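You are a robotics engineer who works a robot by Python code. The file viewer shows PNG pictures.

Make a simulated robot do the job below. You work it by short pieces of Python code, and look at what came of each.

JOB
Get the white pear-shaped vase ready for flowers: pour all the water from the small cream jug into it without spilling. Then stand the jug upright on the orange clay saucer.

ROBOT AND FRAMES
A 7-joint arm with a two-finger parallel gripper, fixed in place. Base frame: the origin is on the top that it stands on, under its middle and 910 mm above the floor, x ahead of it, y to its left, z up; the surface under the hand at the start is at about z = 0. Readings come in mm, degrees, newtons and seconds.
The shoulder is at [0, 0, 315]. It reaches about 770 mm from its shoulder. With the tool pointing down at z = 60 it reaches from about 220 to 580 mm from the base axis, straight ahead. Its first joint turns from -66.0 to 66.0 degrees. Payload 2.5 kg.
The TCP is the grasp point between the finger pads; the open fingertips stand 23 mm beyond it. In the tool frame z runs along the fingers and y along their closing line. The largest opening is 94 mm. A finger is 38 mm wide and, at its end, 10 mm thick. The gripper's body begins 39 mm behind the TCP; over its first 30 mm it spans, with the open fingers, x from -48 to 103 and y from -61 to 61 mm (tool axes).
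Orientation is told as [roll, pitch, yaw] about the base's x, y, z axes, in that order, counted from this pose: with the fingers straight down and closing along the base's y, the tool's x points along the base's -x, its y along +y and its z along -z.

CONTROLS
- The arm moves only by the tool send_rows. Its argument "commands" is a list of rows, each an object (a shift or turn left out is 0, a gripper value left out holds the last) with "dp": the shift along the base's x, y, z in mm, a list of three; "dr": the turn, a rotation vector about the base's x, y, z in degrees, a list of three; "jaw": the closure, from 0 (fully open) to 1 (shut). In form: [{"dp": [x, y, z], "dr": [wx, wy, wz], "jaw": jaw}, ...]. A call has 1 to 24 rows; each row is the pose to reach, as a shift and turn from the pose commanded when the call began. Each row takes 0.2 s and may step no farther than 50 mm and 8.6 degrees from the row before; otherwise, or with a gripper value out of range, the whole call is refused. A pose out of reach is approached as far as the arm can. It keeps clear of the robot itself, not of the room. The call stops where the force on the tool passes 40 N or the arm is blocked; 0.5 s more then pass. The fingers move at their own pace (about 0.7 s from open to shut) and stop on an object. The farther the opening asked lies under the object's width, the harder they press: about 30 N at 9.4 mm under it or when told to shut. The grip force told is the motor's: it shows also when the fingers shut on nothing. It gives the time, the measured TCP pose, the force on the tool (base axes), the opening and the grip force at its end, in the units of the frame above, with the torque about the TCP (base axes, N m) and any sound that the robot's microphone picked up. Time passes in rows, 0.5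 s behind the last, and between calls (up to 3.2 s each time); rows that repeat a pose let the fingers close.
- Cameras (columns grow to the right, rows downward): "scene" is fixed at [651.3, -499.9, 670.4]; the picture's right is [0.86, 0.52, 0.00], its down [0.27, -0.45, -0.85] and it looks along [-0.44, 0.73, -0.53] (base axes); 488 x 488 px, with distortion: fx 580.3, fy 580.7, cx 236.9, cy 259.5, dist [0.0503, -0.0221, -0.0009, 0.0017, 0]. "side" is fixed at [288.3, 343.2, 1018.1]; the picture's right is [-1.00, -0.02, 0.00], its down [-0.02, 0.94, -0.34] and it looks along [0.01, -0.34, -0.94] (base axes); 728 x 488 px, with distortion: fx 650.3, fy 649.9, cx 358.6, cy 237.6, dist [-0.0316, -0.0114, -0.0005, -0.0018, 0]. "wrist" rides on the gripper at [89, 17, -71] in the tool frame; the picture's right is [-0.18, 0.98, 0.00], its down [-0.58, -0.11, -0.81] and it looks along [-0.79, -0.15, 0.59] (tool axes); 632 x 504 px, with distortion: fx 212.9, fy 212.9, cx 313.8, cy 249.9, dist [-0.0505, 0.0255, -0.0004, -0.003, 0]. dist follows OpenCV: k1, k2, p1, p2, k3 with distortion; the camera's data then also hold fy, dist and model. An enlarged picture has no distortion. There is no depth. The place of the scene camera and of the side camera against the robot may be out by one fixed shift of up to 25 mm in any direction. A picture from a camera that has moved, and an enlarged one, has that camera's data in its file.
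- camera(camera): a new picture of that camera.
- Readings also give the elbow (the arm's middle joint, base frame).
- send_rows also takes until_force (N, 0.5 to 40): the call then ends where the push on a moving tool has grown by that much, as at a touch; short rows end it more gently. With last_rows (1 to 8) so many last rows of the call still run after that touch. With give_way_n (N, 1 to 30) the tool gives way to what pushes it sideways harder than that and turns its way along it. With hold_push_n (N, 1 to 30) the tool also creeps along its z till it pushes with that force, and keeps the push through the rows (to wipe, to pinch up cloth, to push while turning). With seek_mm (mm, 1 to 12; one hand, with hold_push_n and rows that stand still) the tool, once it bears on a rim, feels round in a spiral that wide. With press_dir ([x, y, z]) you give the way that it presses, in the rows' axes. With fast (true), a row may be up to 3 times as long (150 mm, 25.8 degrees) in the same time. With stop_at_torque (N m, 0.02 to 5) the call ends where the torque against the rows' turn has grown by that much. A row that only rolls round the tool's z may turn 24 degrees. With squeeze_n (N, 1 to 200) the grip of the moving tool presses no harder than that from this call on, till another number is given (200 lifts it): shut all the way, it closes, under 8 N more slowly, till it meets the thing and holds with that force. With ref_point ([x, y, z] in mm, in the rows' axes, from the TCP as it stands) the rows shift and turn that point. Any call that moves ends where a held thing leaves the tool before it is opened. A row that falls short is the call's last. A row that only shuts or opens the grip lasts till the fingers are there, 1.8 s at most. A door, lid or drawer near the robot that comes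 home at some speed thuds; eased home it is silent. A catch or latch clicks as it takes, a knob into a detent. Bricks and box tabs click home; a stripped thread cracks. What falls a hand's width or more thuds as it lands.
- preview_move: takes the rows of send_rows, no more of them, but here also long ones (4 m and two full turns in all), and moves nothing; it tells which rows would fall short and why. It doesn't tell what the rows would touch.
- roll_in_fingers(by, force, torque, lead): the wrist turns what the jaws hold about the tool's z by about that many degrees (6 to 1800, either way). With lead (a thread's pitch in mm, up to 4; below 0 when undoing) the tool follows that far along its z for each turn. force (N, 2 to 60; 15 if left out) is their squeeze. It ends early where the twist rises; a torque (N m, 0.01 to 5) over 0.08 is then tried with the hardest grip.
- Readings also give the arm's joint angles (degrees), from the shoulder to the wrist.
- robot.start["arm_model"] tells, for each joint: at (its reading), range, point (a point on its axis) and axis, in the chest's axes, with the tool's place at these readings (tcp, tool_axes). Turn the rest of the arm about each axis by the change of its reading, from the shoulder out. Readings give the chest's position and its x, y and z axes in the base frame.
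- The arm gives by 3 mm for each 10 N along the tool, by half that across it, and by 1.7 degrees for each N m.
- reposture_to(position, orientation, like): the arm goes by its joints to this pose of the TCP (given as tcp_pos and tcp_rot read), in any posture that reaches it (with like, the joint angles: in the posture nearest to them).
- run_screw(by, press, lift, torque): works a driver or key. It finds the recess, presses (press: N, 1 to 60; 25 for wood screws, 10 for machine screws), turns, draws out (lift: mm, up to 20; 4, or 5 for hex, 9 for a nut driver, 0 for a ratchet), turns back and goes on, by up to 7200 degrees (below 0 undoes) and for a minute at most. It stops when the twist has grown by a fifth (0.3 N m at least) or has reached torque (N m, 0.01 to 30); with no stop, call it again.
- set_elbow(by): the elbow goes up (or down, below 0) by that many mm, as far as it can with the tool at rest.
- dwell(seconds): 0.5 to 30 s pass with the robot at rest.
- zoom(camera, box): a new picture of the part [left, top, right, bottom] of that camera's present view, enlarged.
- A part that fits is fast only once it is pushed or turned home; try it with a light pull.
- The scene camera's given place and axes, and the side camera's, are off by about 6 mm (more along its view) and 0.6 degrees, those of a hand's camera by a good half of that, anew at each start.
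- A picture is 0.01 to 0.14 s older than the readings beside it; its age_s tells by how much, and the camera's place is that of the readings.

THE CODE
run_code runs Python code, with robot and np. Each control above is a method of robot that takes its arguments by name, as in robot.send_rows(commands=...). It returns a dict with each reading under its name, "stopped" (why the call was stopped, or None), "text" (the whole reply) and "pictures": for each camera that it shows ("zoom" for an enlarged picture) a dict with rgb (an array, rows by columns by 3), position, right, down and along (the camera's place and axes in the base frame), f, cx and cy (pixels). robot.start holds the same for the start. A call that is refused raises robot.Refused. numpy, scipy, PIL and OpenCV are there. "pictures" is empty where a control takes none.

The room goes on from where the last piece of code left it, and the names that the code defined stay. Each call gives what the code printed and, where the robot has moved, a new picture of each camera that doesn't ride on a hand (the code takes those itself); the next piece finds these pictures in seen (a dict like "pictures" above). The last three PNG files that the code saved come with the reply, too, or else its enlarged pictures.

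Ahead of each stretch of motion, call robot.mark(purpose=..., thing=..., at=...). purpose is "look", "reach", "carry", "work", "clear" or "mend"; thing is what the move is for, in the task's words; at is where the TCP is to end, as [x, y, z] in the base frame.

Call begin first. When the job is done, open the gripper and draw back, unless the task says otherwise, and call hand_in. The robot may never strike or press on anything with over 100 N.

Request:
begin()

```text
The code runs in /workdir/runs/start0.
clock: 0.0
tcp_pos: [321.5, -71.0, 436.2]
tcp_rot: [0.0, 0.0, -0.1]
wrist_force: [0.3, -0.9, -0.4]
wrist_torque: [-0.03, -0.03, -0.02]
opening: 94.1
grasp_force: 0.0
joint angles: [11.9, 0.3, -0.5, 96.5, 0.0, 83.2, -12.4]
elbow: [29.3, -4.0, 614.0]
chest position: [0.4, 0.2, 315.8]
chest axes: [[1.0, 0.0004, 0.0], [-0.0004, 1.0, 0.0], [0.0, 0.0, 1.0]]
at 0 s; pictures: scene, side
```

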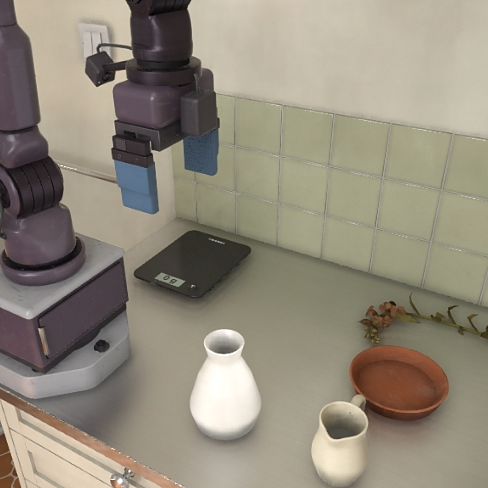

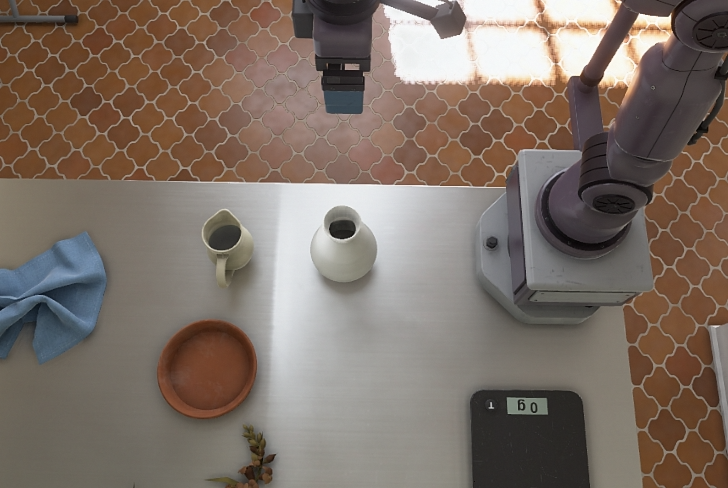

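```python
from PIL import Image
import json
print(robot.start.keys())
print(robot.start['arm_model'])
for k,v in robot.start['pictures'].items():
    print(k,{a:b for a,b in v.items() if a!='rgb'})
z1=robot.zoom(camera='scene',box=[290,378,400,488])
z2=robot.zoom(camera='side',box=[178,198,278,298])
z3=robot.camera(camera='wrist')
print(z1['text']);print(z3['text'])
for n,z in (('a',z1),('b',z2),('c',z3)):
    for k,v in z['pictures'].items():
        print(k,v['rgb'].shape,{a:b for a,b in v.items() if a!='rgb'})
        Image.fromarray(v['rgb']).save(n+'.png')
```

```text
dict_keys(['stopped', 'text', 'clock', 'tcp_pos', 'tcp_rot', 'wrist_force', 'wrist_torque', 'opening', 'grasp_force', 'joint angles', 'elbow', 'chest position', 'chest axes', 'pictures', 'arm_model'])
{'at': [11.88, 0.31, -0.54, 96.51, 0.0, 83.18, -12.45], 'range': [[-64.0, 64.0], [-84.0, 118.0], [-147.0, 147.0], [2.0, 147.0], [-164.0, 164.0], [-115.0, 115.0], [-172.0, 172.0]], 'point': [[0.0, 0.0, -115.0], [0.0, 0.0, 0.0], [0.5, -0.1, 90.0], [28.3, -6.2, 299.9], [124.6, -27.4, 315.6], [322.4, -71.0, 291.4], [322.4, -71.0, 227.4]], 'axis': [[0.0, 0.0, -1.0], [0.2059, 0.9786, 0.0], [0.0052, -0.0011, 1.0], [0.2152, 0.9766, -0.0001], [0.9697, -0.2136, -0.1187], [0.2152, 0.9766, -0.0001], [0.0, 0.0, -1.0]], 'slides': [False, False, False, False, False, False, False], 'tcp': [322.4, -71.0, 120.4], 'tool_axes': [[-1.0, -0.0004, 0.0], [-0.0004, 1.0, 0.0], [0.0, 0.0, -1.0]]}
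scene {'position': array([ 651.3, -499.9,  670.4]), 'right': array([0.856 , 0.5169, 0.    ]), 'down': array([ 0.2728, -0.4517, -0.8495]), 'along': array([-0.4391,  0.7272, -0.5277]), 'f': 580.3, 'cx': 236.9, 'cy': 259.5, 'fy': 580.7, 'dist': array([ 0.0503, -0.0221, -0.0009,  0.0017,  0.    ]), 'model': 'radial', 'age_s': 0.093}
wrist {'position': array([233.2, -55.5, 505.5]), 'right': array([ 0.1819,  0.9834, -0.0014]), 'down': array([ 0.5806, -0.1063,  0.8072]), 'along': array([ 0.7936, -0.1476, -0.5903]), 'f': 212.9, 'cx': 313.8, 'cy': 249.9, 'fy': 212.9, 'dist': array([-0.0505,  0.0255, -0.0004, -0.003 ,  0.    ]), 'model': 'radial', 'age_s': 0.027}
side {'position': array([ 288.3,  343.2, 1018.1]), 'right': array([-0.9997, -0.0247,  0.    ]), 'down': array([-0.0232,  0.9409, -0.3378]), 'along': array([ 0.0083, -0.3377, -0.9412]), 'f': 650.3, 'cx': 358.6, 'cy': 237.6, 'fy': 649.9, 'dist': array([-0.0316, -0.0114, -0.0005, -0.0018,  0.    ]), 'model': 'radial', 'age_s': 0.035}
4.46 times; it has an f, cx and cy of its own
taken
zoom (488, 488, 3) {'position': array([ 651.3, -499.9,  670.4]), 'right': array([0.856 , 0.5169, 0.    ]), 'down': array([ 0.2728, -0.4517, -0.8495]), 'along': array([-0.4391,  0.7272, -0.5277]), 'f': 2588.4, 'cx': -234.5, 'cy': -524.6, 'age_s': 0.093}
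zoom (485, 728, 3) {'position': array([ 288.3,  343.2, 1018.1]), 'right': array([-0.9997, -0.0247,  0.    ]), 'down': array([-0.0232,  0.9409, -0.3378]), 'along': array([ 0.0083, -0.3377, -0.9412]), 'f': 3149.0, 'cx': 997.0, 'cy': 191.8, 'age_s': 0.035}
wrist (504, 632, 3) {'position': array([233.2, -55.5, 505.5]), 'right': array([ 0.1819,  0.9834, -0.0014]), 'down': array([ 0.5806, -0.1063,  0.8072]), 'along': array([ 0.7936, -0.1476, -0.5903]), 'f': 212.9, 'cx': 313.8, 'cy': 249.9, 'fy': 212.9, 'dist': array([-0.0505,  0.0255, -0.0004, -0.003 ,  0.    ]), 'model': 'radial', 'age_s': 0.027}
at 0 s; pictures: a.png, b.png, c.png
```

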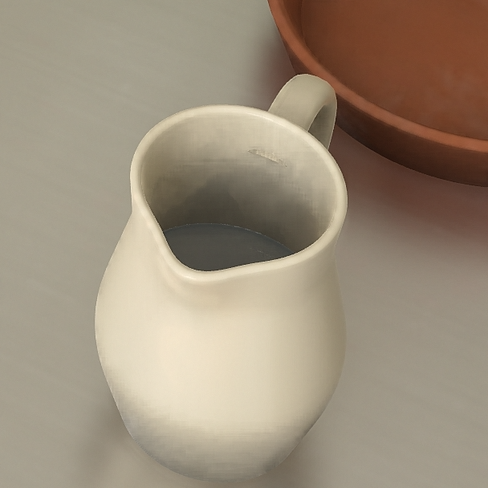

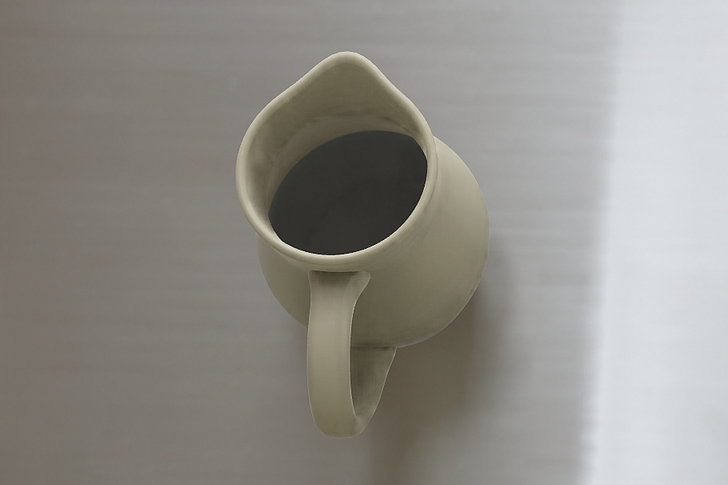

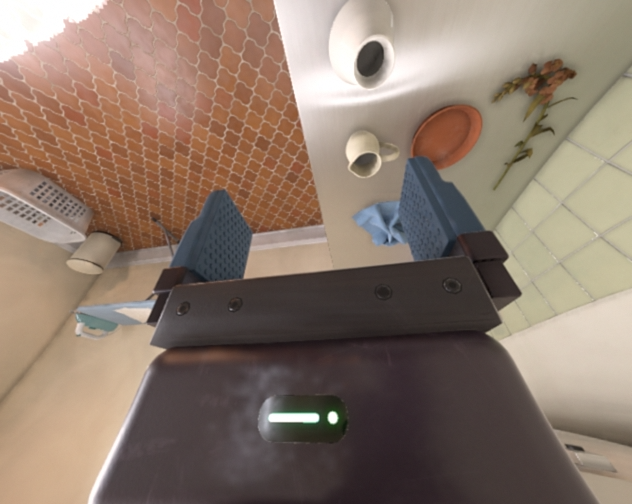

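```python
Z={}
def zm(name,cam,box,save=True):
    z=robot.zoom(camera=cam,box=box)['pictures']['zoom']
    Z[name]=z
    if save: Image.fromarray(z['rgb']).save(name+'.png')
    print(name,z['rgb'].shape,z['f'],z['cx'],z['cy'])
    return z
Z['jug_scene']=z1['pictures']['zoom'];Z['jug_side']=z2['pictures']['zoom']
zm('vase_scene','scene',[165,322,285,442])
zm('vase_side','side',[294,194,394,294])
zm('w0','wrist',[310,0,500,190])
```

```text
vase_scene (488, 488, 3) 2360.5 292.4 -252.7
vase_side (485, 728, 3) 3154.3 434.5 211.5
w0 (504, 632, 3) 552.0 71.2 660.1
at 0 s; pictures: vase_scene.png, vase_side.png, w0.png
```

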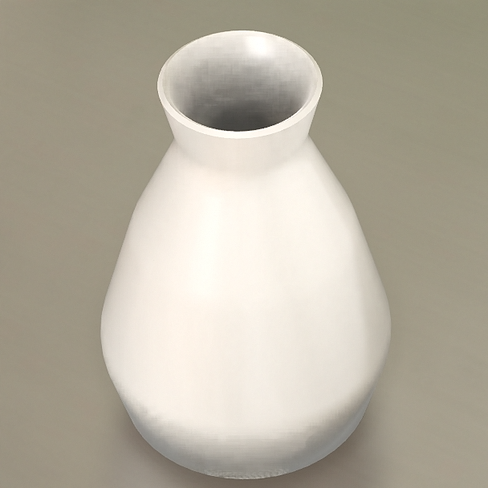

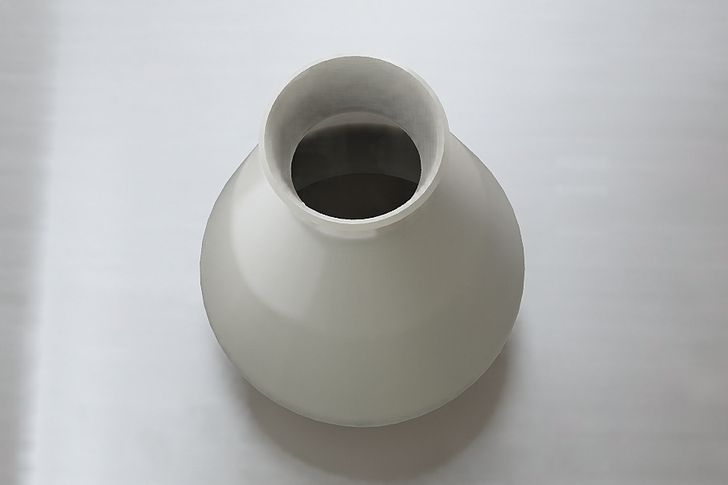

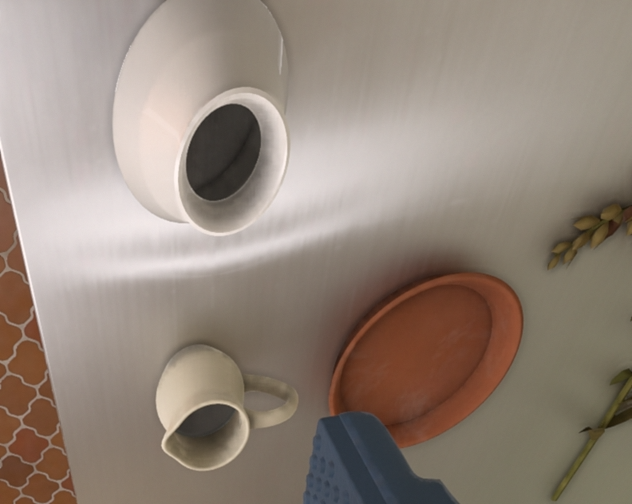

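```python
zm('sau_scene','scene',[340,322,460,442])
zm('sau_side','side',[147,308,267,428])
zm('wj','wrist',[330,115,410,195])
```

```text
sau_scene (488, 488, 3) 2373.9 -417.6 -253.8
sau_side (485, 728, 3) 2604.3 973.1 -282.5
wj (504, 632, 3) 1291.8 -33.9 838.5
at 0 s; pictures: sau_scene.png, sau_side.png, wj.png
```

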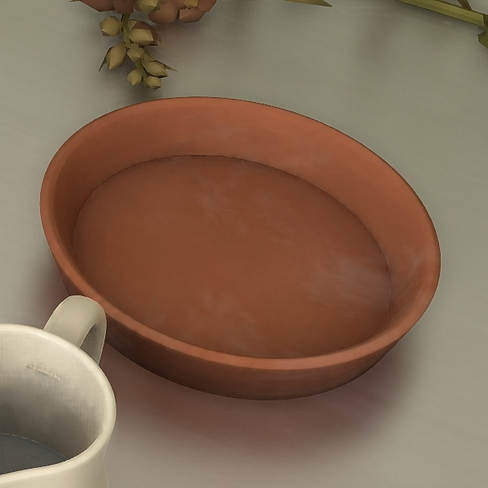

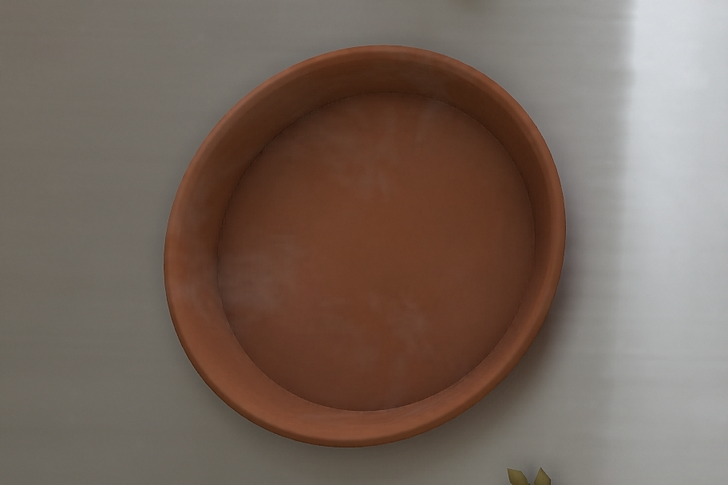

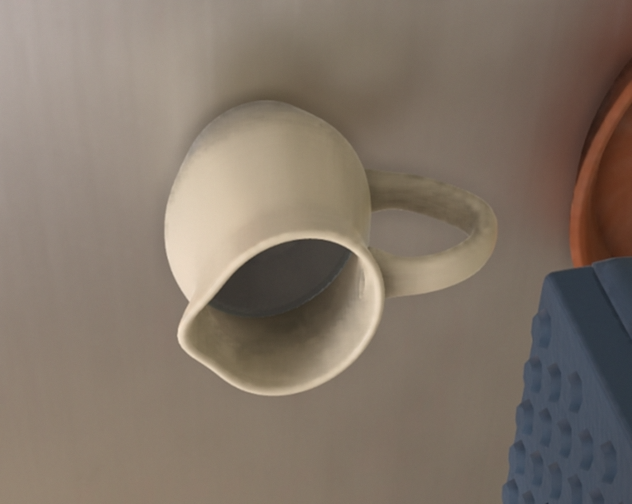

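```python
from scipy.optimize import least_squares
from scipy.spatial.transform import Rotation as Rot
import cv2
def ray(c,u,v):
    if 'dist' in c and c.get('dist') is not None:
        K=np.array([[c['f'],0,c['cx']],[0,c['fy'],c['cy']],[0,0,1]])
        x,y=cv2.undistortPoints(np.array([[[u,v]]],float),K,np.array(c['dist'],float))[0,0]
    else:
        x=(u-c['cx'])/c['f'];y=(v-c['cy'])/c['f']
    d=np.array(c['along'])+x*np.array(c['right'])+y*np.array(c['down'])
    return np.array(c['position'],float),d/np.linalg.norm(d)
def proj(c,P):
    P=np.atleast_2d(P)-np.array(c['position'])
    x=P@np.array(c['right']);y=P@np.array(c['down']);z=P@np.array(c['along'])
    x=x/z;y=y/z
    if 'dist' in c and c.get('dist') is not None:
        k1,k2,p1,p2,k3=c['dist'];r2=x*x+y*y
        s=1+k1*r2+k2*r2*r2
        x,y=x*s+2*p1*x*y+p2*(r2+2*x*x),y*s+p1*(r2+2*y*y)+2*p2*x*y
        return np.stack([c['f']*x+c['cx'],c['fy']*y+c['cy']],1)
    return np.stack([c['f']*x+c['cx'],c['f']*y+c['cy']],1)
def onz(c,u,v,z):
    o,d=ray(c,u,v);return o+d*(z-o[2])/d[2]
def tri(obs):
    A=np.zeros((3,3));b=np.zeros(3);R=[]
    for c,u,v in obs:
        o,d=ray(c,u,v);M=np.eye(3)-np.outer(d,d);A+=M;b+=M@o;R.append((o,M))
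    p=np.linalg.solve(A,b)
    return p.round(1),[round(float(np.linalg.norm(M@(p-o))),1) for o,M in R]
def circ(c,pts,z):
    P=np.array([onz(c,u,v,z)[:2] for u,v in pts])
    A=np.c_[2*P,np.ones(len(P))];s=np.linalg.lstsq(A,(P**2).sum(1),rcond=None)[0]
    r=np.sqrt(s[2]+s[0]**2+s[1]**2)
    return np.round([s[0],s[1],r,np.std(np.linalg.norm(P-s[:2],axis=1))],2)
vs=[(157,85),(241,30),(323,82),(240,138),(180,47),(300,46),(180,121),(300,119)]
vd=[(259,141),(354,54),(449,138),(354,225),(286,82),(421,78),(286,199),(422,198)]
vw=[(174,180),(245,87),(290,138),(217,236),(200,112),(270,203),(280,105),(186,221)]
for z in (130,140,150,160,170,180):
    print(z,circ(Z['vase_scene'],vs,z),circ(Z['vase_side'],vd,z),circ(Z['w0'],vw,z))
print('spout',tri([(Z['jug_scene'],193,280),(Z['jug_side'],347,53)]),tri([(Z['jug_scene'],193,280),(Z['wj'],179,336)]),tri([(Z['wj'],179,336),(Z['jug_side'],347,53)]))
ss=[(40,205),(195,96),(441,262),(285,368),(100,116),(350,138),(400,340),(130,328)]
sd=[(164,265),(380,45),(566,225),(345,447),(240,102),(510,96),(510,368),(210,388)]
sw=[(330,390),(470,272),(523,320),(410,446),(380,303),(490,391)]
for z in (0,10,20,30,40):
    print(z,circ(Z['sau_scene'],ss,z),circ(Z['sau_side'],sd,z),circ(Z['w0'],sw,z))
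zm('g_scene','scene',[95,100,235,240])
zm('g_side','side',[285,20,405,120])
```

```text
130 [3.0158e+02 4.3400e+01 2.9250e+01 1.8000e-01] [320.9    1.81  28.08   0.38] [327.22  10.81  29.23   0.38]
140 [3.0805e+02 3.3340e+01 2.8710e+01 1.8000e-01] [320.53   5.65  27.76   0.38] [324.72   9.04  28.45   0.37]
150 [3.1452e+02 2.3290e+01 2.8160e+01 1.7000e-01] [320.17   9.5   27.44   0.37] [322.22   7.28  27.67   0.36]
160 [3.2099e+02 1.3240e+01 2.7620e+01 1.7000e-01] [319.8   13.34  27.13   0.37] [319.71   5.51  26.89   0.35]
170 [3.2746e+02 3.1800e+00 2.7080e+01 1.7000e-01] [319.43  17.19  26.81   0.36] [317.21   3.74  26.12   0.34]
180 [ 3.3393e+02 -6.8700e+00  2.6540e+01  1.6000e-01] [319.07  21.03  26.5    0.36] [314.7    1.98  25.34   0.33]
spout (array([500.2, -23.7, 109.3]), [0.3, 0.3]) (array([498.5, -28.1, 109.5]), [4.2, 4.2]) (array([503.6, -29.8,  95.5]), [0.6, 0.6])
0 [5.0912e+02 2.4789e+02 7.8840e+01 3.9000e-01] [527.5  199.12  77.14   0.59] [534.42 207.46  78.51   1.96]
10 [5.1124e+02 2.3673e+02 7.7660e+01 3.8000e-01] [525.15 200.54  76.38   0.59] [528.46 202.26  76.96   1.92]
20 [5.1336e+02 2.2558e+02 7.6490e+01 3.8000e-01] [522.8  201.95  75.62   0.58] [522.5  197.06  75.4    1.88]
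30 [5.1548e+02 2.1443e+02 7.5310e+01 3.7000e-01] [520.45 203.37  74.87   0.58] [516.54 191.86  73.85   1.85]
40 [5.1761e+02 2.0327e+02 7.4130e+01 3.7000e-01] [518.1  204.78  74.11   0.57] [510.58 186.65  72.3    1.81]
g_scene (488, 488, 3) 2026.6 494.7 554.8
g_side (485, 728, 3) 3133.0 429.1 1052.8
at 0 s; pictures: g_scene.png, g_side.png
```

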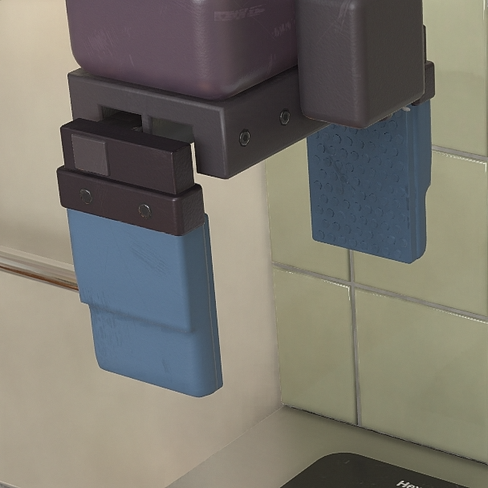

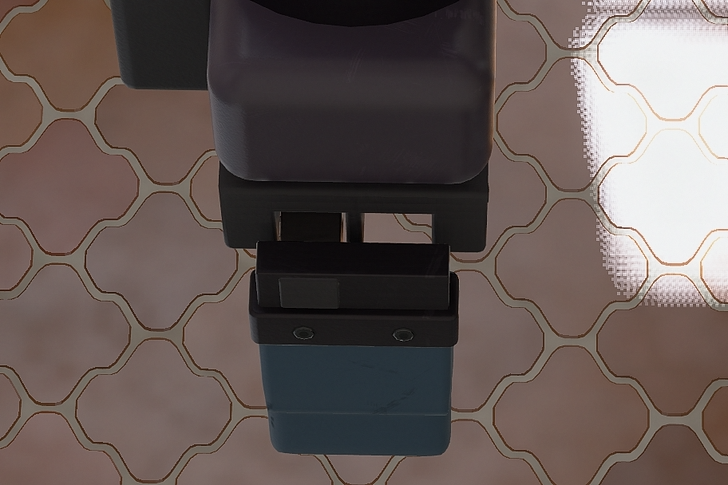

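```python
from PIL import ImageDraw
def overlay(c,pts_list,name,scale=1,lines=False):
    im=Image.fromarray(c['rgb']).convert('RGB')
    if scale!=1: im=im.resize((int(im.width*scale),int(im.height*scale)),Image.LANCZOS)
    d=ImageDraw.Draw(im)
    cols=['red','lime','cyan','yellow','magenta','blue']
    for i,P in enumerate(pts_list):
        uv=(proj(c,np.array(P,float))+0.5)*scale-0.5
        if lines: d.line([tuple(q) for q in uv],fill=cols[i%6])
        else:
            for u,v in uv: d.ellipse([u-2,v-2,u+2,v+2],fill=cols[i%6])
    im.save(name)
t=np.array(robot.start['tcp_pos'])
pts=[[t+[sx*19,sy*yy,-23] for sx in(-1,1) for sy in (-1,1)] for yy in (47,57)]
overlay(Z['g_scene'],pts,'a.png',2);overlay(Z['g_side'],pts,'b.png',1.5)
overlay(z3['pictures']['wrist'],pts,'c.png',2)
for p in pts: print(proj(Z['g_scene'],p).round(),proj(Z['g_side'],p).round())
```

```text
[[133. 379.]
 [327. 262.]
 [242. 412.]
 [429. 288.]] [[417.  59.]
 [406. 414.]
 [253.  56.]
 [234. 410.]]
[[109. 393.]
 [345. 251.]
 [219. 427.]
 [446. 277.]] [[418.  24.]
 [405. 453.]
 [255.  20.]
 [232. 449.]]
at 0 s; pictures: a.png, b.png, c.png
```

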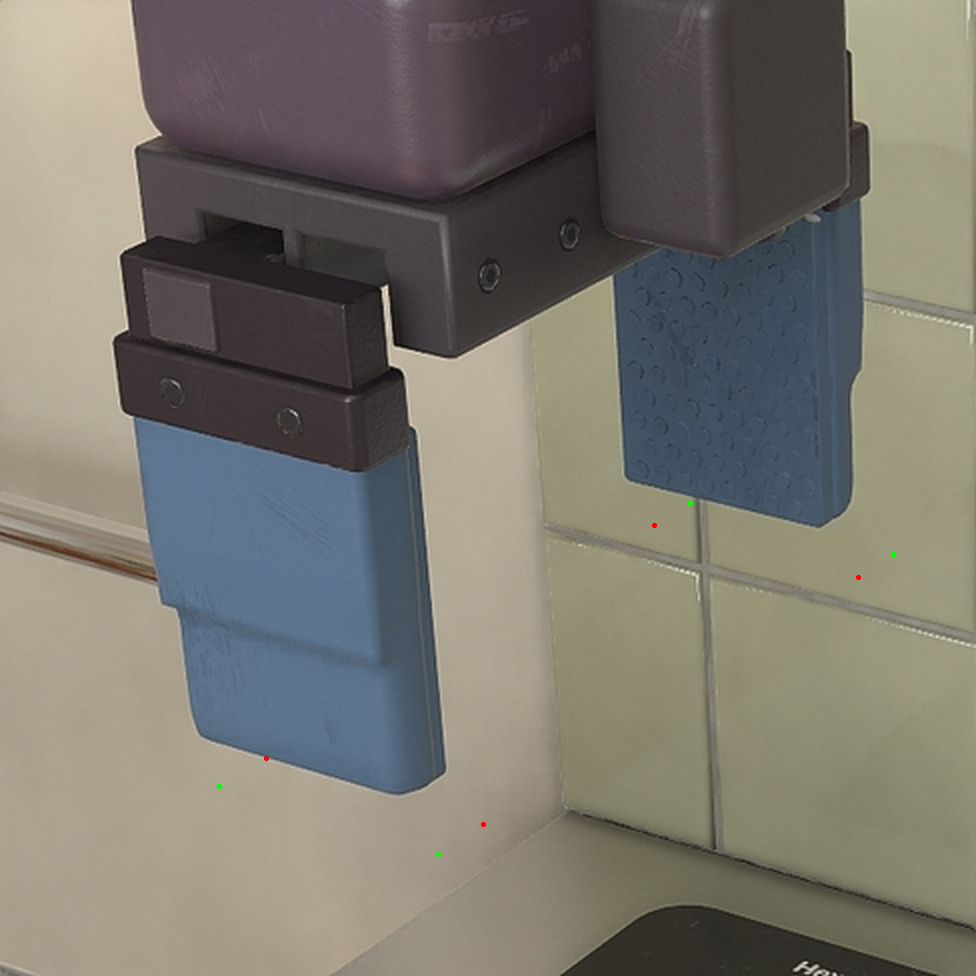

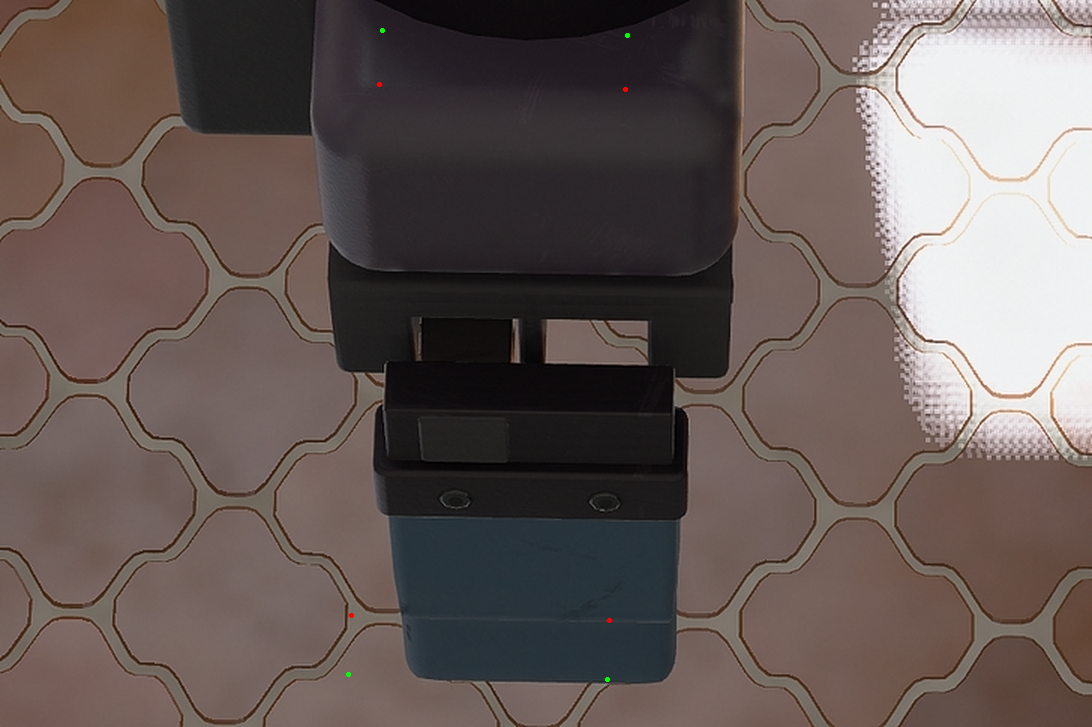

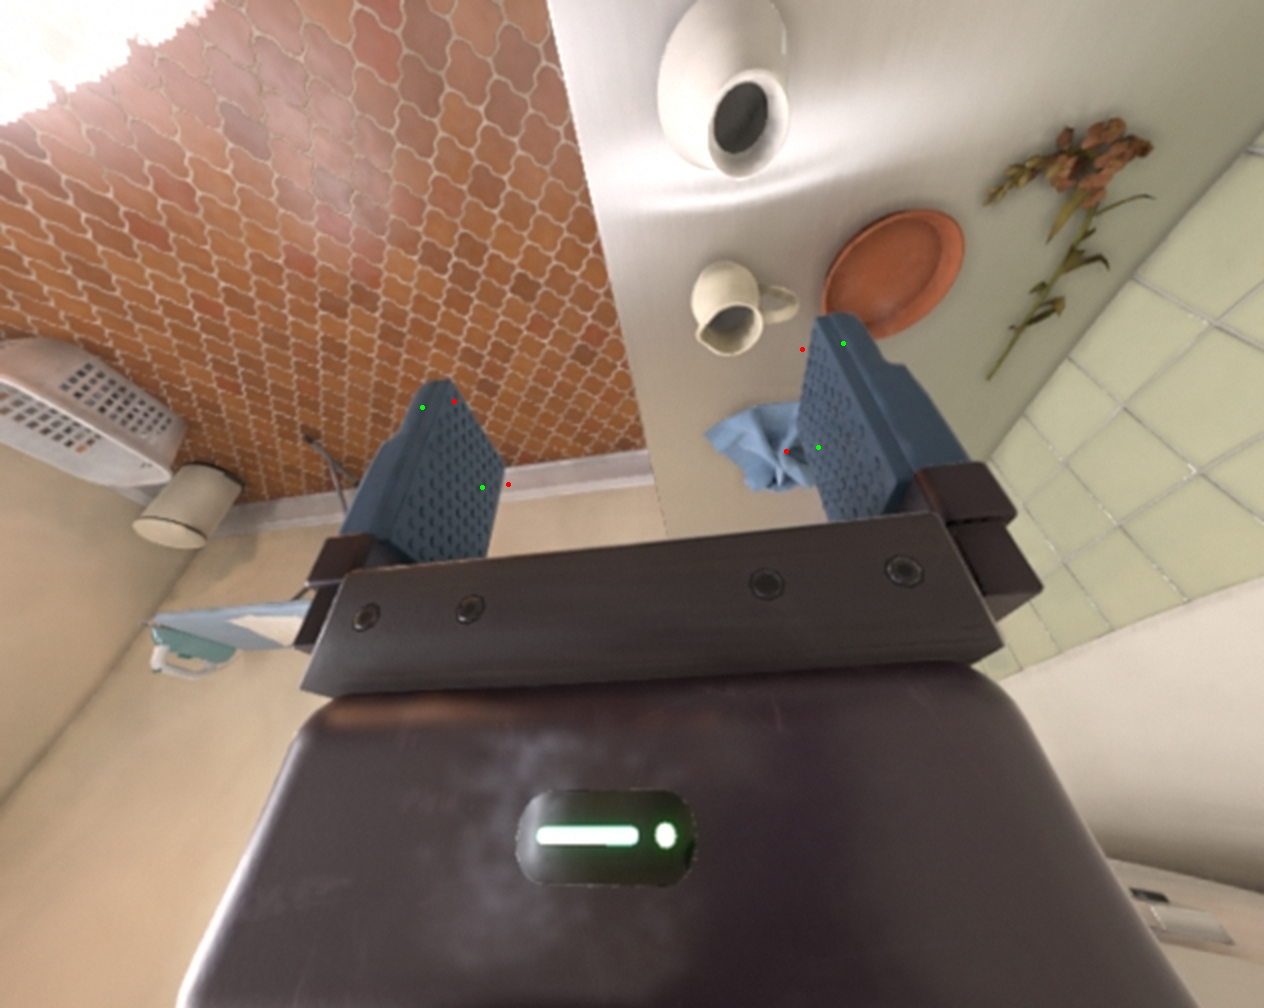

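```python
zm('wfl','wrist',[140,175,330,355])
zm('wfr','wrist',[350,145,540,340])
zm('base_side','side',[465,135,665,335])
```

```text
wfl (504, 632, 3) 584.7 536.0 209.4
wfr (504, 632, 3) 535.8 -24.4 270.7
base_side (485, 728, 3) 1560.7 -135.9 248.6
at 0 s; pictures: wfl.png, wfr.png, base_side.png
```

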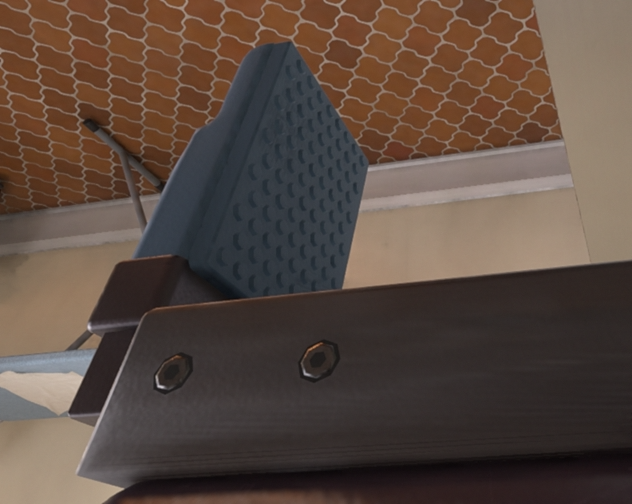

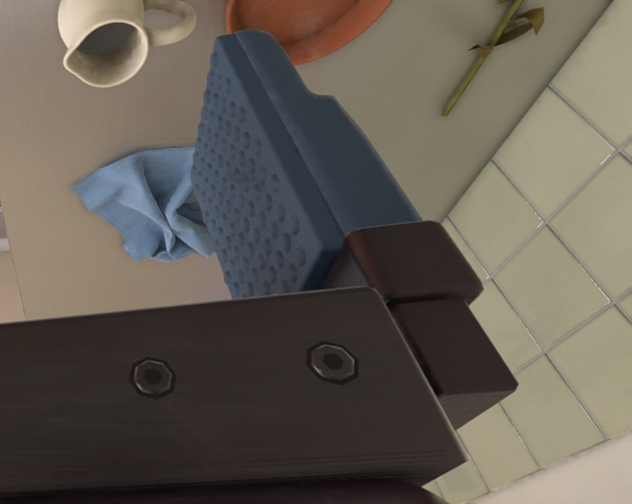

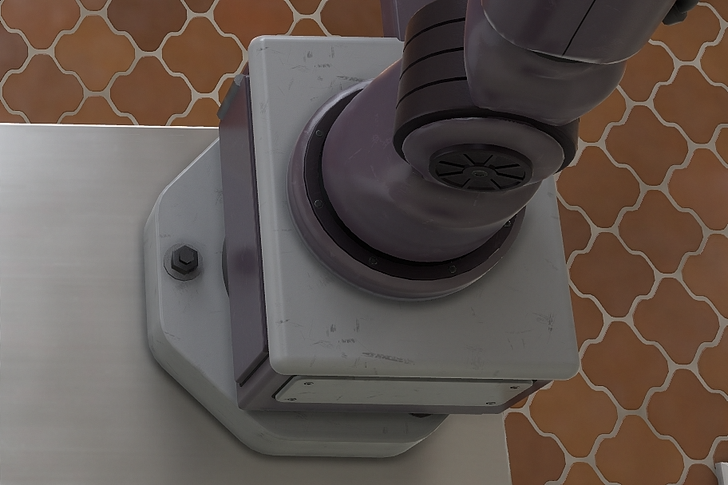

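```python
zm('base_scene','scene',[0,215,150,365])
zm('scale_scene','scene',[127,200,257,330])
zm('scale_side','side',[460,385,610,485])
```

```text
base_scene (488, 488, 3) 1891.6 769.2 144.8
scale_scene (488, 488, 3) 2179.5 412.4 223.1
scale_side (485, 728, 3) 3071.0 -478.5 -699.0
at 0 s; pictures: base_scene.png, scale_scene.png, scale_side.png
```

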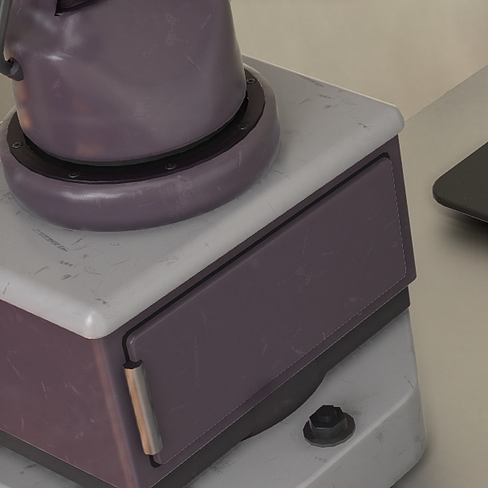

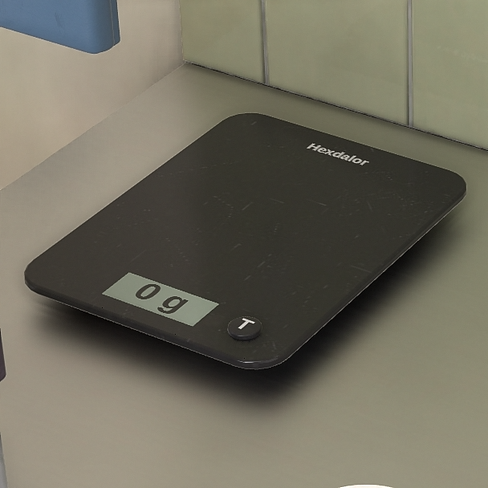

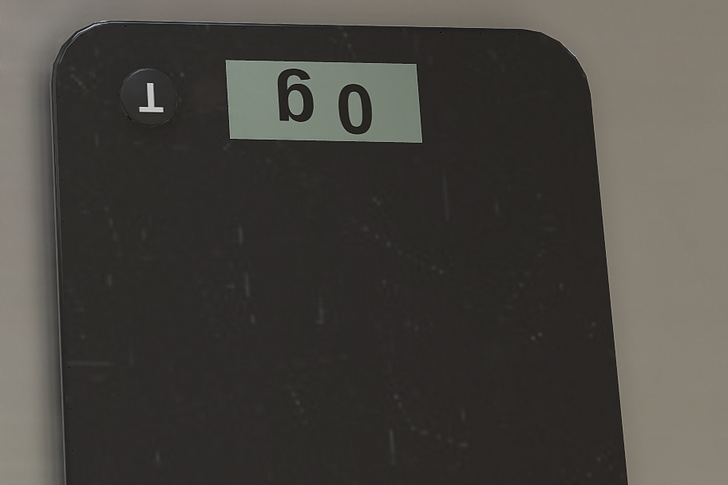

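```python
zm('fl_scene','scene',[350,275,440,365])
zm('fl_side','side',[180,408,300,488])
zm('fl_wrist','wrist',[480,50,590,140])
```

```text
fl_scene (488, 488, 3) 3159.3 -611.4 -84.3
fl_side (485, 728, 3) 3869.9 1073.0 -1017.2
fl_wrist (504, 632, 3) 1148.0 -897.7 1099.9
at 0 s; pictures: fl_scene.png, fl_side.png, fl_wrist.png
```

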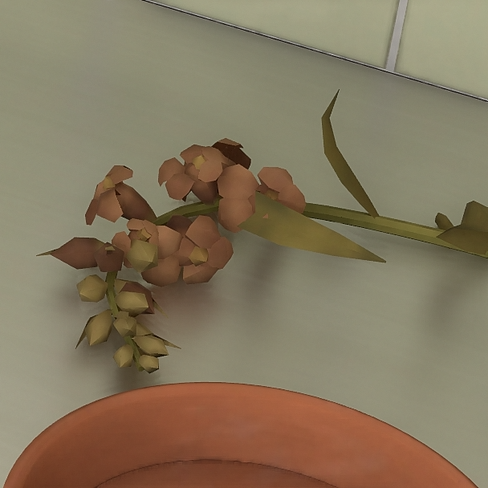

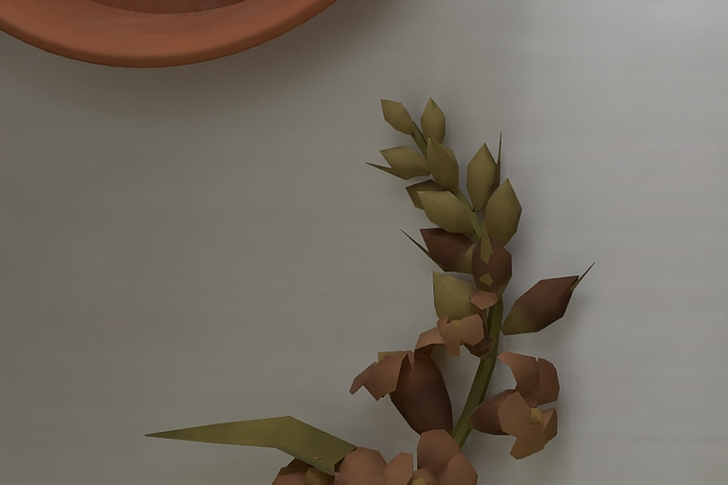

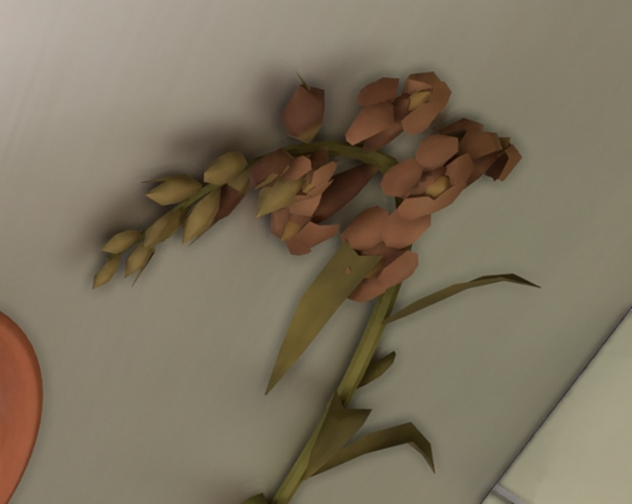

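```python
R0=np.diag([-1.,1,-1])
def toolR(rpy): return Rot.from_euler('xyz',rpy,degrees=True).as_matrix()@R0
def pose(r): return (np.array(r['tcp_pos'],float),toolR(r['tcp_rot']))
P0=pose(robot.start)
META={}
for n in Z:
    META[n]=('scene' if 'scene' in n else 'side' if 'side' in n else 'wrist',P0)
def zm(name,cam,box,save=True):
    z=robot.zoom(camera=cam,box=[int(round(b)) for b in box])['pictures']['zoom']
    Z[name]=z;META[name]=(cam,CUR)
    if save: Image.fromarray(z['rgb']).save(name+'.png')
    return z
CUR=P0
def fixc(c,cam,p):
    B=np.array([c['right'],c['down'],c['along']],float).T
    U,S,Vt=np.linalg.svd(B);B=U@Vt
    e=p[cam]
    pos=np.array(c['position'])+B@e[:3]+(p['shift'] if cam!='wrist' else 0)
    B=B@Rot.from_rotvec(np.radians(e[3:])).as_matrix()
    d=dict(c);d.update(position=pos,right=B[:,0],down=B[:,1],along=B[:,2]);return d
def C(n,p=None): return fixc(Z[n],META[n][0],p or PAR)
PTS={'leaf':[('fl_scene',387,261),('fl_side',144,435),('fl_wrist',265,396)],
'sep':[('fl_scene',36,255),('fl_side',595,262),('fl_wrist',296,72)],
'leaf2':[('fl_scene',339,89),('fl_wrist',541,287)],
'sep2':[('fl_scene',181,348),('fl_side',365,163)],
'sep3':[('fl_scene',75,349),('fl_side',501,132),('fl_wrist',141,182)],
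'd1':[('scale_scene',102,293),('scale_side',416,64)],'d2':[('scale_scene',130,272),('scale_side',423,143)],
'd3':[('scale_scene',219,304),('scale_side',230,138)],'d4':[('scale_scene',192,326),('scale_side',226,60)],
'bolt':[('base_scene',328,415),('base_side',184,258)]}
CIR={'vase':[('vase_scene',vs),('vase_side',vd),('w0',vw)],'sau':[('sau_scene',ss),('sau_side',sd),('w0',sw[:5])]}
# tool points: (picture,u,v,param,sx,sy)  tool x = -base x at the start
TP=[('g_scene',313,240,'tip',1,1),('g_scene',412,264,'tip',-1,1),('g_scene',223,386,'tip',-1,-1),
('wfl',291,40,'tip',1,-1),('wfl',368,160,'tip',-1,-1),('wfr',217,35,'tip',1,1),('wfr',190,178,'tip',-1,1),
('g_scene',86,196,'fs',1,-1),('g_scene',145,211,'fs',-1,-1),('g_side',303,333,'fs',-1,1),('g_side',403,335,'fs',1,1),
('g_scene',245,137,'s1',-1,-1),('g_scene',285,117,'s2',-1,-1),('wfl',173,372,'s1',1,-1),('wfl',319,360,'s2',1,-1),('wfr',153,377,'s2',1,1),('wfr',332,363,'s1',1,1),
('g_scene',227,180,'cb',-1,-1),('wfl',145,310,'cb',1,-1),('wfr',377,286,'cb',1,1),('g_side',225,248,'cb',-1,1),('g_side',486,252,'cb',1,1),
('g_scene',223,105,'ct',-1,-1),('g_scene',68,73,'ct',1,-1),('wfl',76,473,'ct',1,-1),('wfr',468,459,'ct',1,1)]
PAR={'shift':np.zeros(3),'scene':np.zeros(6),'side':np.zeros(6),'wrist':np.zeros(6),
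'tip':np.array([19,47,23.]),'fs':np.array([10,65,-35.]),'s1':np.array([27,45,-50.]),'s2':np.array([27,28,-50.]),'cb':np.array([27,52,-39.]),'ct':np.array([27,52,-60.]),
'vase':np.array([320,10,160,27.]),'sau':np.array([520,200,30,75.])}
for k,o in PTS.items(): PAR[k]=tri([(Z[n],u,v) for n,u,v in o])[0]
EXTRA=[]
def resid(p,verbose=False):
    cs={}
    def cc(n):
        if n not in cs: cs[n]=C(n,p)
        return cs[n]
    r=[p['shift']/12]
    for cam,s in(('scene',1),('side',1),('wrist',.6)): r.append(p[cam]/(s*np.array([4,4,8,.4,.4,.4])))
    r.append((p['tip']-[18.7,47,23])/[.7,.4,.5]);r.append([(p['cb'][2]+39)/1,p['bolt'][1]/1.5])
    r.append([(p[a][2]-p['d1'][2])/.5 for a in('d2','d3','d4')])
    for k,o in PTS.items():
        for n,u,v in o:
            e=(proj(cc(n),p[k])[0]-[u,v]);r.append(e/2)
            if verbose: print(k,n,e.round(1))
    for n,u,v,k,sx,sy in TP:
        t,R=META[n][1];e=proj(cc(n),t+R@(p[k]*[sx,sy,1]))[0]-[u,v];r.append(e/2.5)
        if verbose: print(k,n,e.round(1))
    for k,o in CIR.items():
        for n,pp in o:
            Q=np.array([onz(cc(n),u,v,p[k][2])[:2] for u,v in pp]);e=np.linalg.norm(Q-p[k][:2],axis=1)-p[k][3];r.append(e/(.6 if k=='vase' else 1.2))
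            if verbose: print(k,n,e.round(1))
    for f in EXTRA: r.append(f(p,cc))
    return np.concatenate(r)
def solve(verbose=False):
    global PAR
    keys=list(PAR);sz=np.cumsum([0]+[len(PAR[k]) for k in keys])
    un=lambda x:{k:x[sz[i]:sz[i+1]] for i,k in enumerate(keys)}
    s=least_squares(lambda x:resid(un(x)),np.concatenate([PAR[k] for k in keys]),loss='soft_l1',x_scale='jac')
    PAR=un(s.x);sd_=un(np.sqrt(np.diag(np.linalg.pinv(s.jac.T@s.jac))))
    print('cost',s.cost,len(s.fun))
    for k in keys: print(k,PAR[k].round(2),sd_[k].round(1))
    if verbose: resid(PAR,True)
solve(True)
print(tri([(C('jug_scene'),193,280),(C('jug_side'),347,53),(C('wj'),179,336)]))
```

```text
cost 20.851346172998994 172
shift [ 9.73 -2.68 -2.53] [3.5 3.8 4.7]
scene [-0.73 -1.29 -3.29 -0.34 -0.09  0.3 ] [3.3 4.  6.5 0.2 0.2 0.2]
side [-1.56  0.63 10.76  0.19  0.09  0.3 ] [3.6 3.7 7.2 0.2 0.2 0.2]
wrist [-1.75  6.34  4.43 -0.02  0.21  0.53] [0.3 0.6 1.1 0.2 0.2 0.1]
tip [18.6  47.41 23.01] [0.3 0.4 0.5]
fs [  9.94  61.9  -31.87] [0.3 0.8 0.9]
s1 [ 26.22  39.07 -47.56] [0.6 0.6 0.7]
s2 [ 26.19  21.5  -47.5 ] [0.7 0.4 0.8]
cb [ 25.73  47.   -38.8 ] [0.4 0.6 0.7]
ct [ 25.91  46.58 -57.66] [0.5 0.7 0.8]
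vase [329.65   7.06 154.5   27.43] [0.9 1.  2.7 0.3]
sau [527.63 195.29  33.36  73.95] [2.3 2.8 4.  0.7]
leaf [519.43 352.55  28.07] [2.3 4.  4.2]
sep [416.5  311.28  16.82] [1.7 3.6 4.3]
leaf2 [484.26 405.05  51.62] [2.2 4.6 4.1]
sep2 [473.89 289.45  17.62] [2.  3.5 4.3]
sep3 [442.37 281.13   9.77] [1.8 3.4 4.3]
d1 [ 23.35 229.39  24.52] [3.3 2.9 4.7]
d2 [ 23.22 253.24  24.52] [3.3 3.1 4.7]
d3 [ 82.62 252.82  24.51] [2.8 3.1 4.7]
d4 [ 82.42 229.24  24.51] [2.8 2.9 4.7]
bolt [100.89  -1.91  61.04] [2.5 1.5 4.2]
leaf fl_scene [-0.4  0.1]
leaf fl_side [-0.1  0.1]
leaf fl_wrist [-0.   0.2]
sep fl_scene [-0.   0.8]
sep fl_side [-0.  -0.3]
sep fl_wrist [0.8 0.2]
leaf2 fl_scene [-0.1  0.1]
leaf2 fl_wrist [0.1 0.1]
sep2 fl_scene [ 0.8 -0. ]
sep2 fl_side [ 0.6 -0.1]
sep3 fl_scene [ 0.3 -0.2]
sep3 fl_side [ 0.2 -0. ]
sep3 fl_wrist [-0.2 -0.1]
d1 scale_scene [-0.3  0.2]
d1 scale_side [-0.1  0.2]
d2 scale_scene [-1.  -0.2]
d2 scale_side [-0.5  0.3]
d3 scale_scene [-0.2 -0.1]
d3 scale_side [-0.1  0. ]
d4 scale_scene [ 0.1 -0.1]
d4 scale_side [ 0.  -0.1]
bolt base_scene [ 0.5 -0.3]
bolt base_side [0.4 0.8]
tip g_scene [-0.  -0.4]
tip g_scene [-0.8  0.1]
tip g_scene [-0.2  0.2]
tip wfl [-0.4 -1.1]
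tip wfl [0.6 1.4]
tip wfr [-1.3  0.9]
tip wfr [-0.8 -0.4]
fs g_scene [-0.1  0. ]
fs g_scene [ 0.1 -0. ]
fs g_side [0.5 0.1]
fs g_side [ 0.4 -0.1]
s1 g_scene [ 0.2 -0.3]
s2 g_scene [ 0.4 -0.6]
s1 wfl [0.4 0.3]
s2 wfl [ 0.5 -0.3]
s2 wfr [0.7 0. ]
s1 wfr [ 0.3 -0.4]
cb g_scene [ 0.4 -1.6]
cb wfl [-1.  -0.3]
cb wfr [-0.3 -0.4]
cb g_side [ 0.3 -0.4]
cb g_side [-1.6  0.2]
ct g_scene [0.4 2.5]
ct g_scene [-1.1  0.2]
ct wfl [0.2 0. ]
ct wfr [-0.1  0.8]
vase vase_scene [ 0.3  0.   0.4  0.5  0.3  0.1 -0.   0.1]
vase vase_side [ 0.  -0.8  0.1 -1.  -0.7 -0.3 -0.6 -0.6]
vase w0 [ 0.   0.2  0.4  0.3 -0.4 -0.3  0.6  0.6]
sau sau_scene [ 0.3 -0.   0.2 -1.   0.3 -0.1  0.6  0.3]
sau sau_side [ 0.2 -0.3  0.2 -0.2 -0.9 -0.1 -1.3  0.5]
sau w0 [-0.6  0.  -0.6  0.7  5.5]
(array([509. , -30.7, 103.6]), [0.8, 0.9, 0.4])
at 0 s; pictures: none, as the robot has not moved
```

```python
CIR['sau'][2]=('w0',sw[:4])
CIR['jug']=[('jug_side',[(236,180),(243,140),(257,232),(290,259),(335,271),(380,257),(415,225),(438,170)]),
('jug_scene',[(131,175),(150,130),(215,105),(280,118),(325,150),(348,200),(335,240)]),
('wj',[(310,231),(360,244),(385,295),(365,350),(320,385),(272,396)])]
PAR['jug']=np.array([509,10,104,31.])
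PTS['spout']=[('jug_scene',193,280),('jug_side',347,53),('wj',179,336)];PAR['spout']=np.array([509,-30.7,103.6])
import io,contextlib
with contextlib.redirect_stdout(io.StringIO()): solve()
for k in('jug','spout','vase','sau'):print(k,PAR[k].round(1))
for n,pp in CIR['jug']: print(n,circ(C(n),pp,PAR['jug'][2]))
def rectify(c,o,a,b,ra,rb,s=5,grid=10):
    A,B=np.meshgrid(np.arange(ra[0],ra[1],1/s),np.arange(rb[1],rb[0],-1/s))
    P=np.array(o)+A[...,None]*np.array(a)+B[...,None]*np.array(b)
    uv=proj(c,P.reshape(-1,3)).reshape(A.shape+(2,)).astype(np.float32)
    im=Image.fromarray(cv2.remap(c['rgb'],uv[...,0],uv[...,1],cv2.INTER_CUBIC))
    d=ImageDraw.Draw(im,'RGBA')
    for x in np.arange(np.ceil(ra[0]/grid)*grid,ra[1],grid):
        d.line([((x-ra[0])*s,0),((x-ra[0])*s,im.height)],fill=(255,0,0,70));d.text(((x-ra[0])*s+1,0),str(int(x)),fill='yellow')
    for y in np.arange(np.ceil(rb[0]/grid)*grid,rb[1],grid):
        d.line([(0,(rb[1]-y)*s),(im.width,(rb[1]-y)*s)],fill=(255,0,0,70));d.text((0,(rb[1]-y)*s-10),str(int(y)),fill='yellow')
    return im
J=PAR['jug']
rectify(C('wj'),[J[0]-6.5,J[1],0],[0,1,0],[0,0,1],(-60,90),(-20,140)).save('a.png')
rectify(C('jug_side'),[J[0]-6.5,J[1],0],[0,1,0],[0,0,1],(-60,90),(-20,140)).save('b.png')
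rectify(C('jug_side'),[J[0],J[1],90],[1,0,0],[0,1,0],(-60,60),(-60,90)).save('c.png')
```

```text
jug [508.3   7.8 103.8  30.9]
spout [509.3 -30.6 103.1]
vase [329.8   7.2 154.1  27.5]
sau [528.1 195.8  33.   73.9]
jug_side [508.25   8.48  30.84   0.58]
jug_scene [5.0789e+02 7.3500e+00 3.0850e+01 3.3000e-01]
wj [5.0886e+02 8.0300e+00 3.0810e+01 1.7000e-01]
at 0 s; pictures: a.png, b.png, c.png
```

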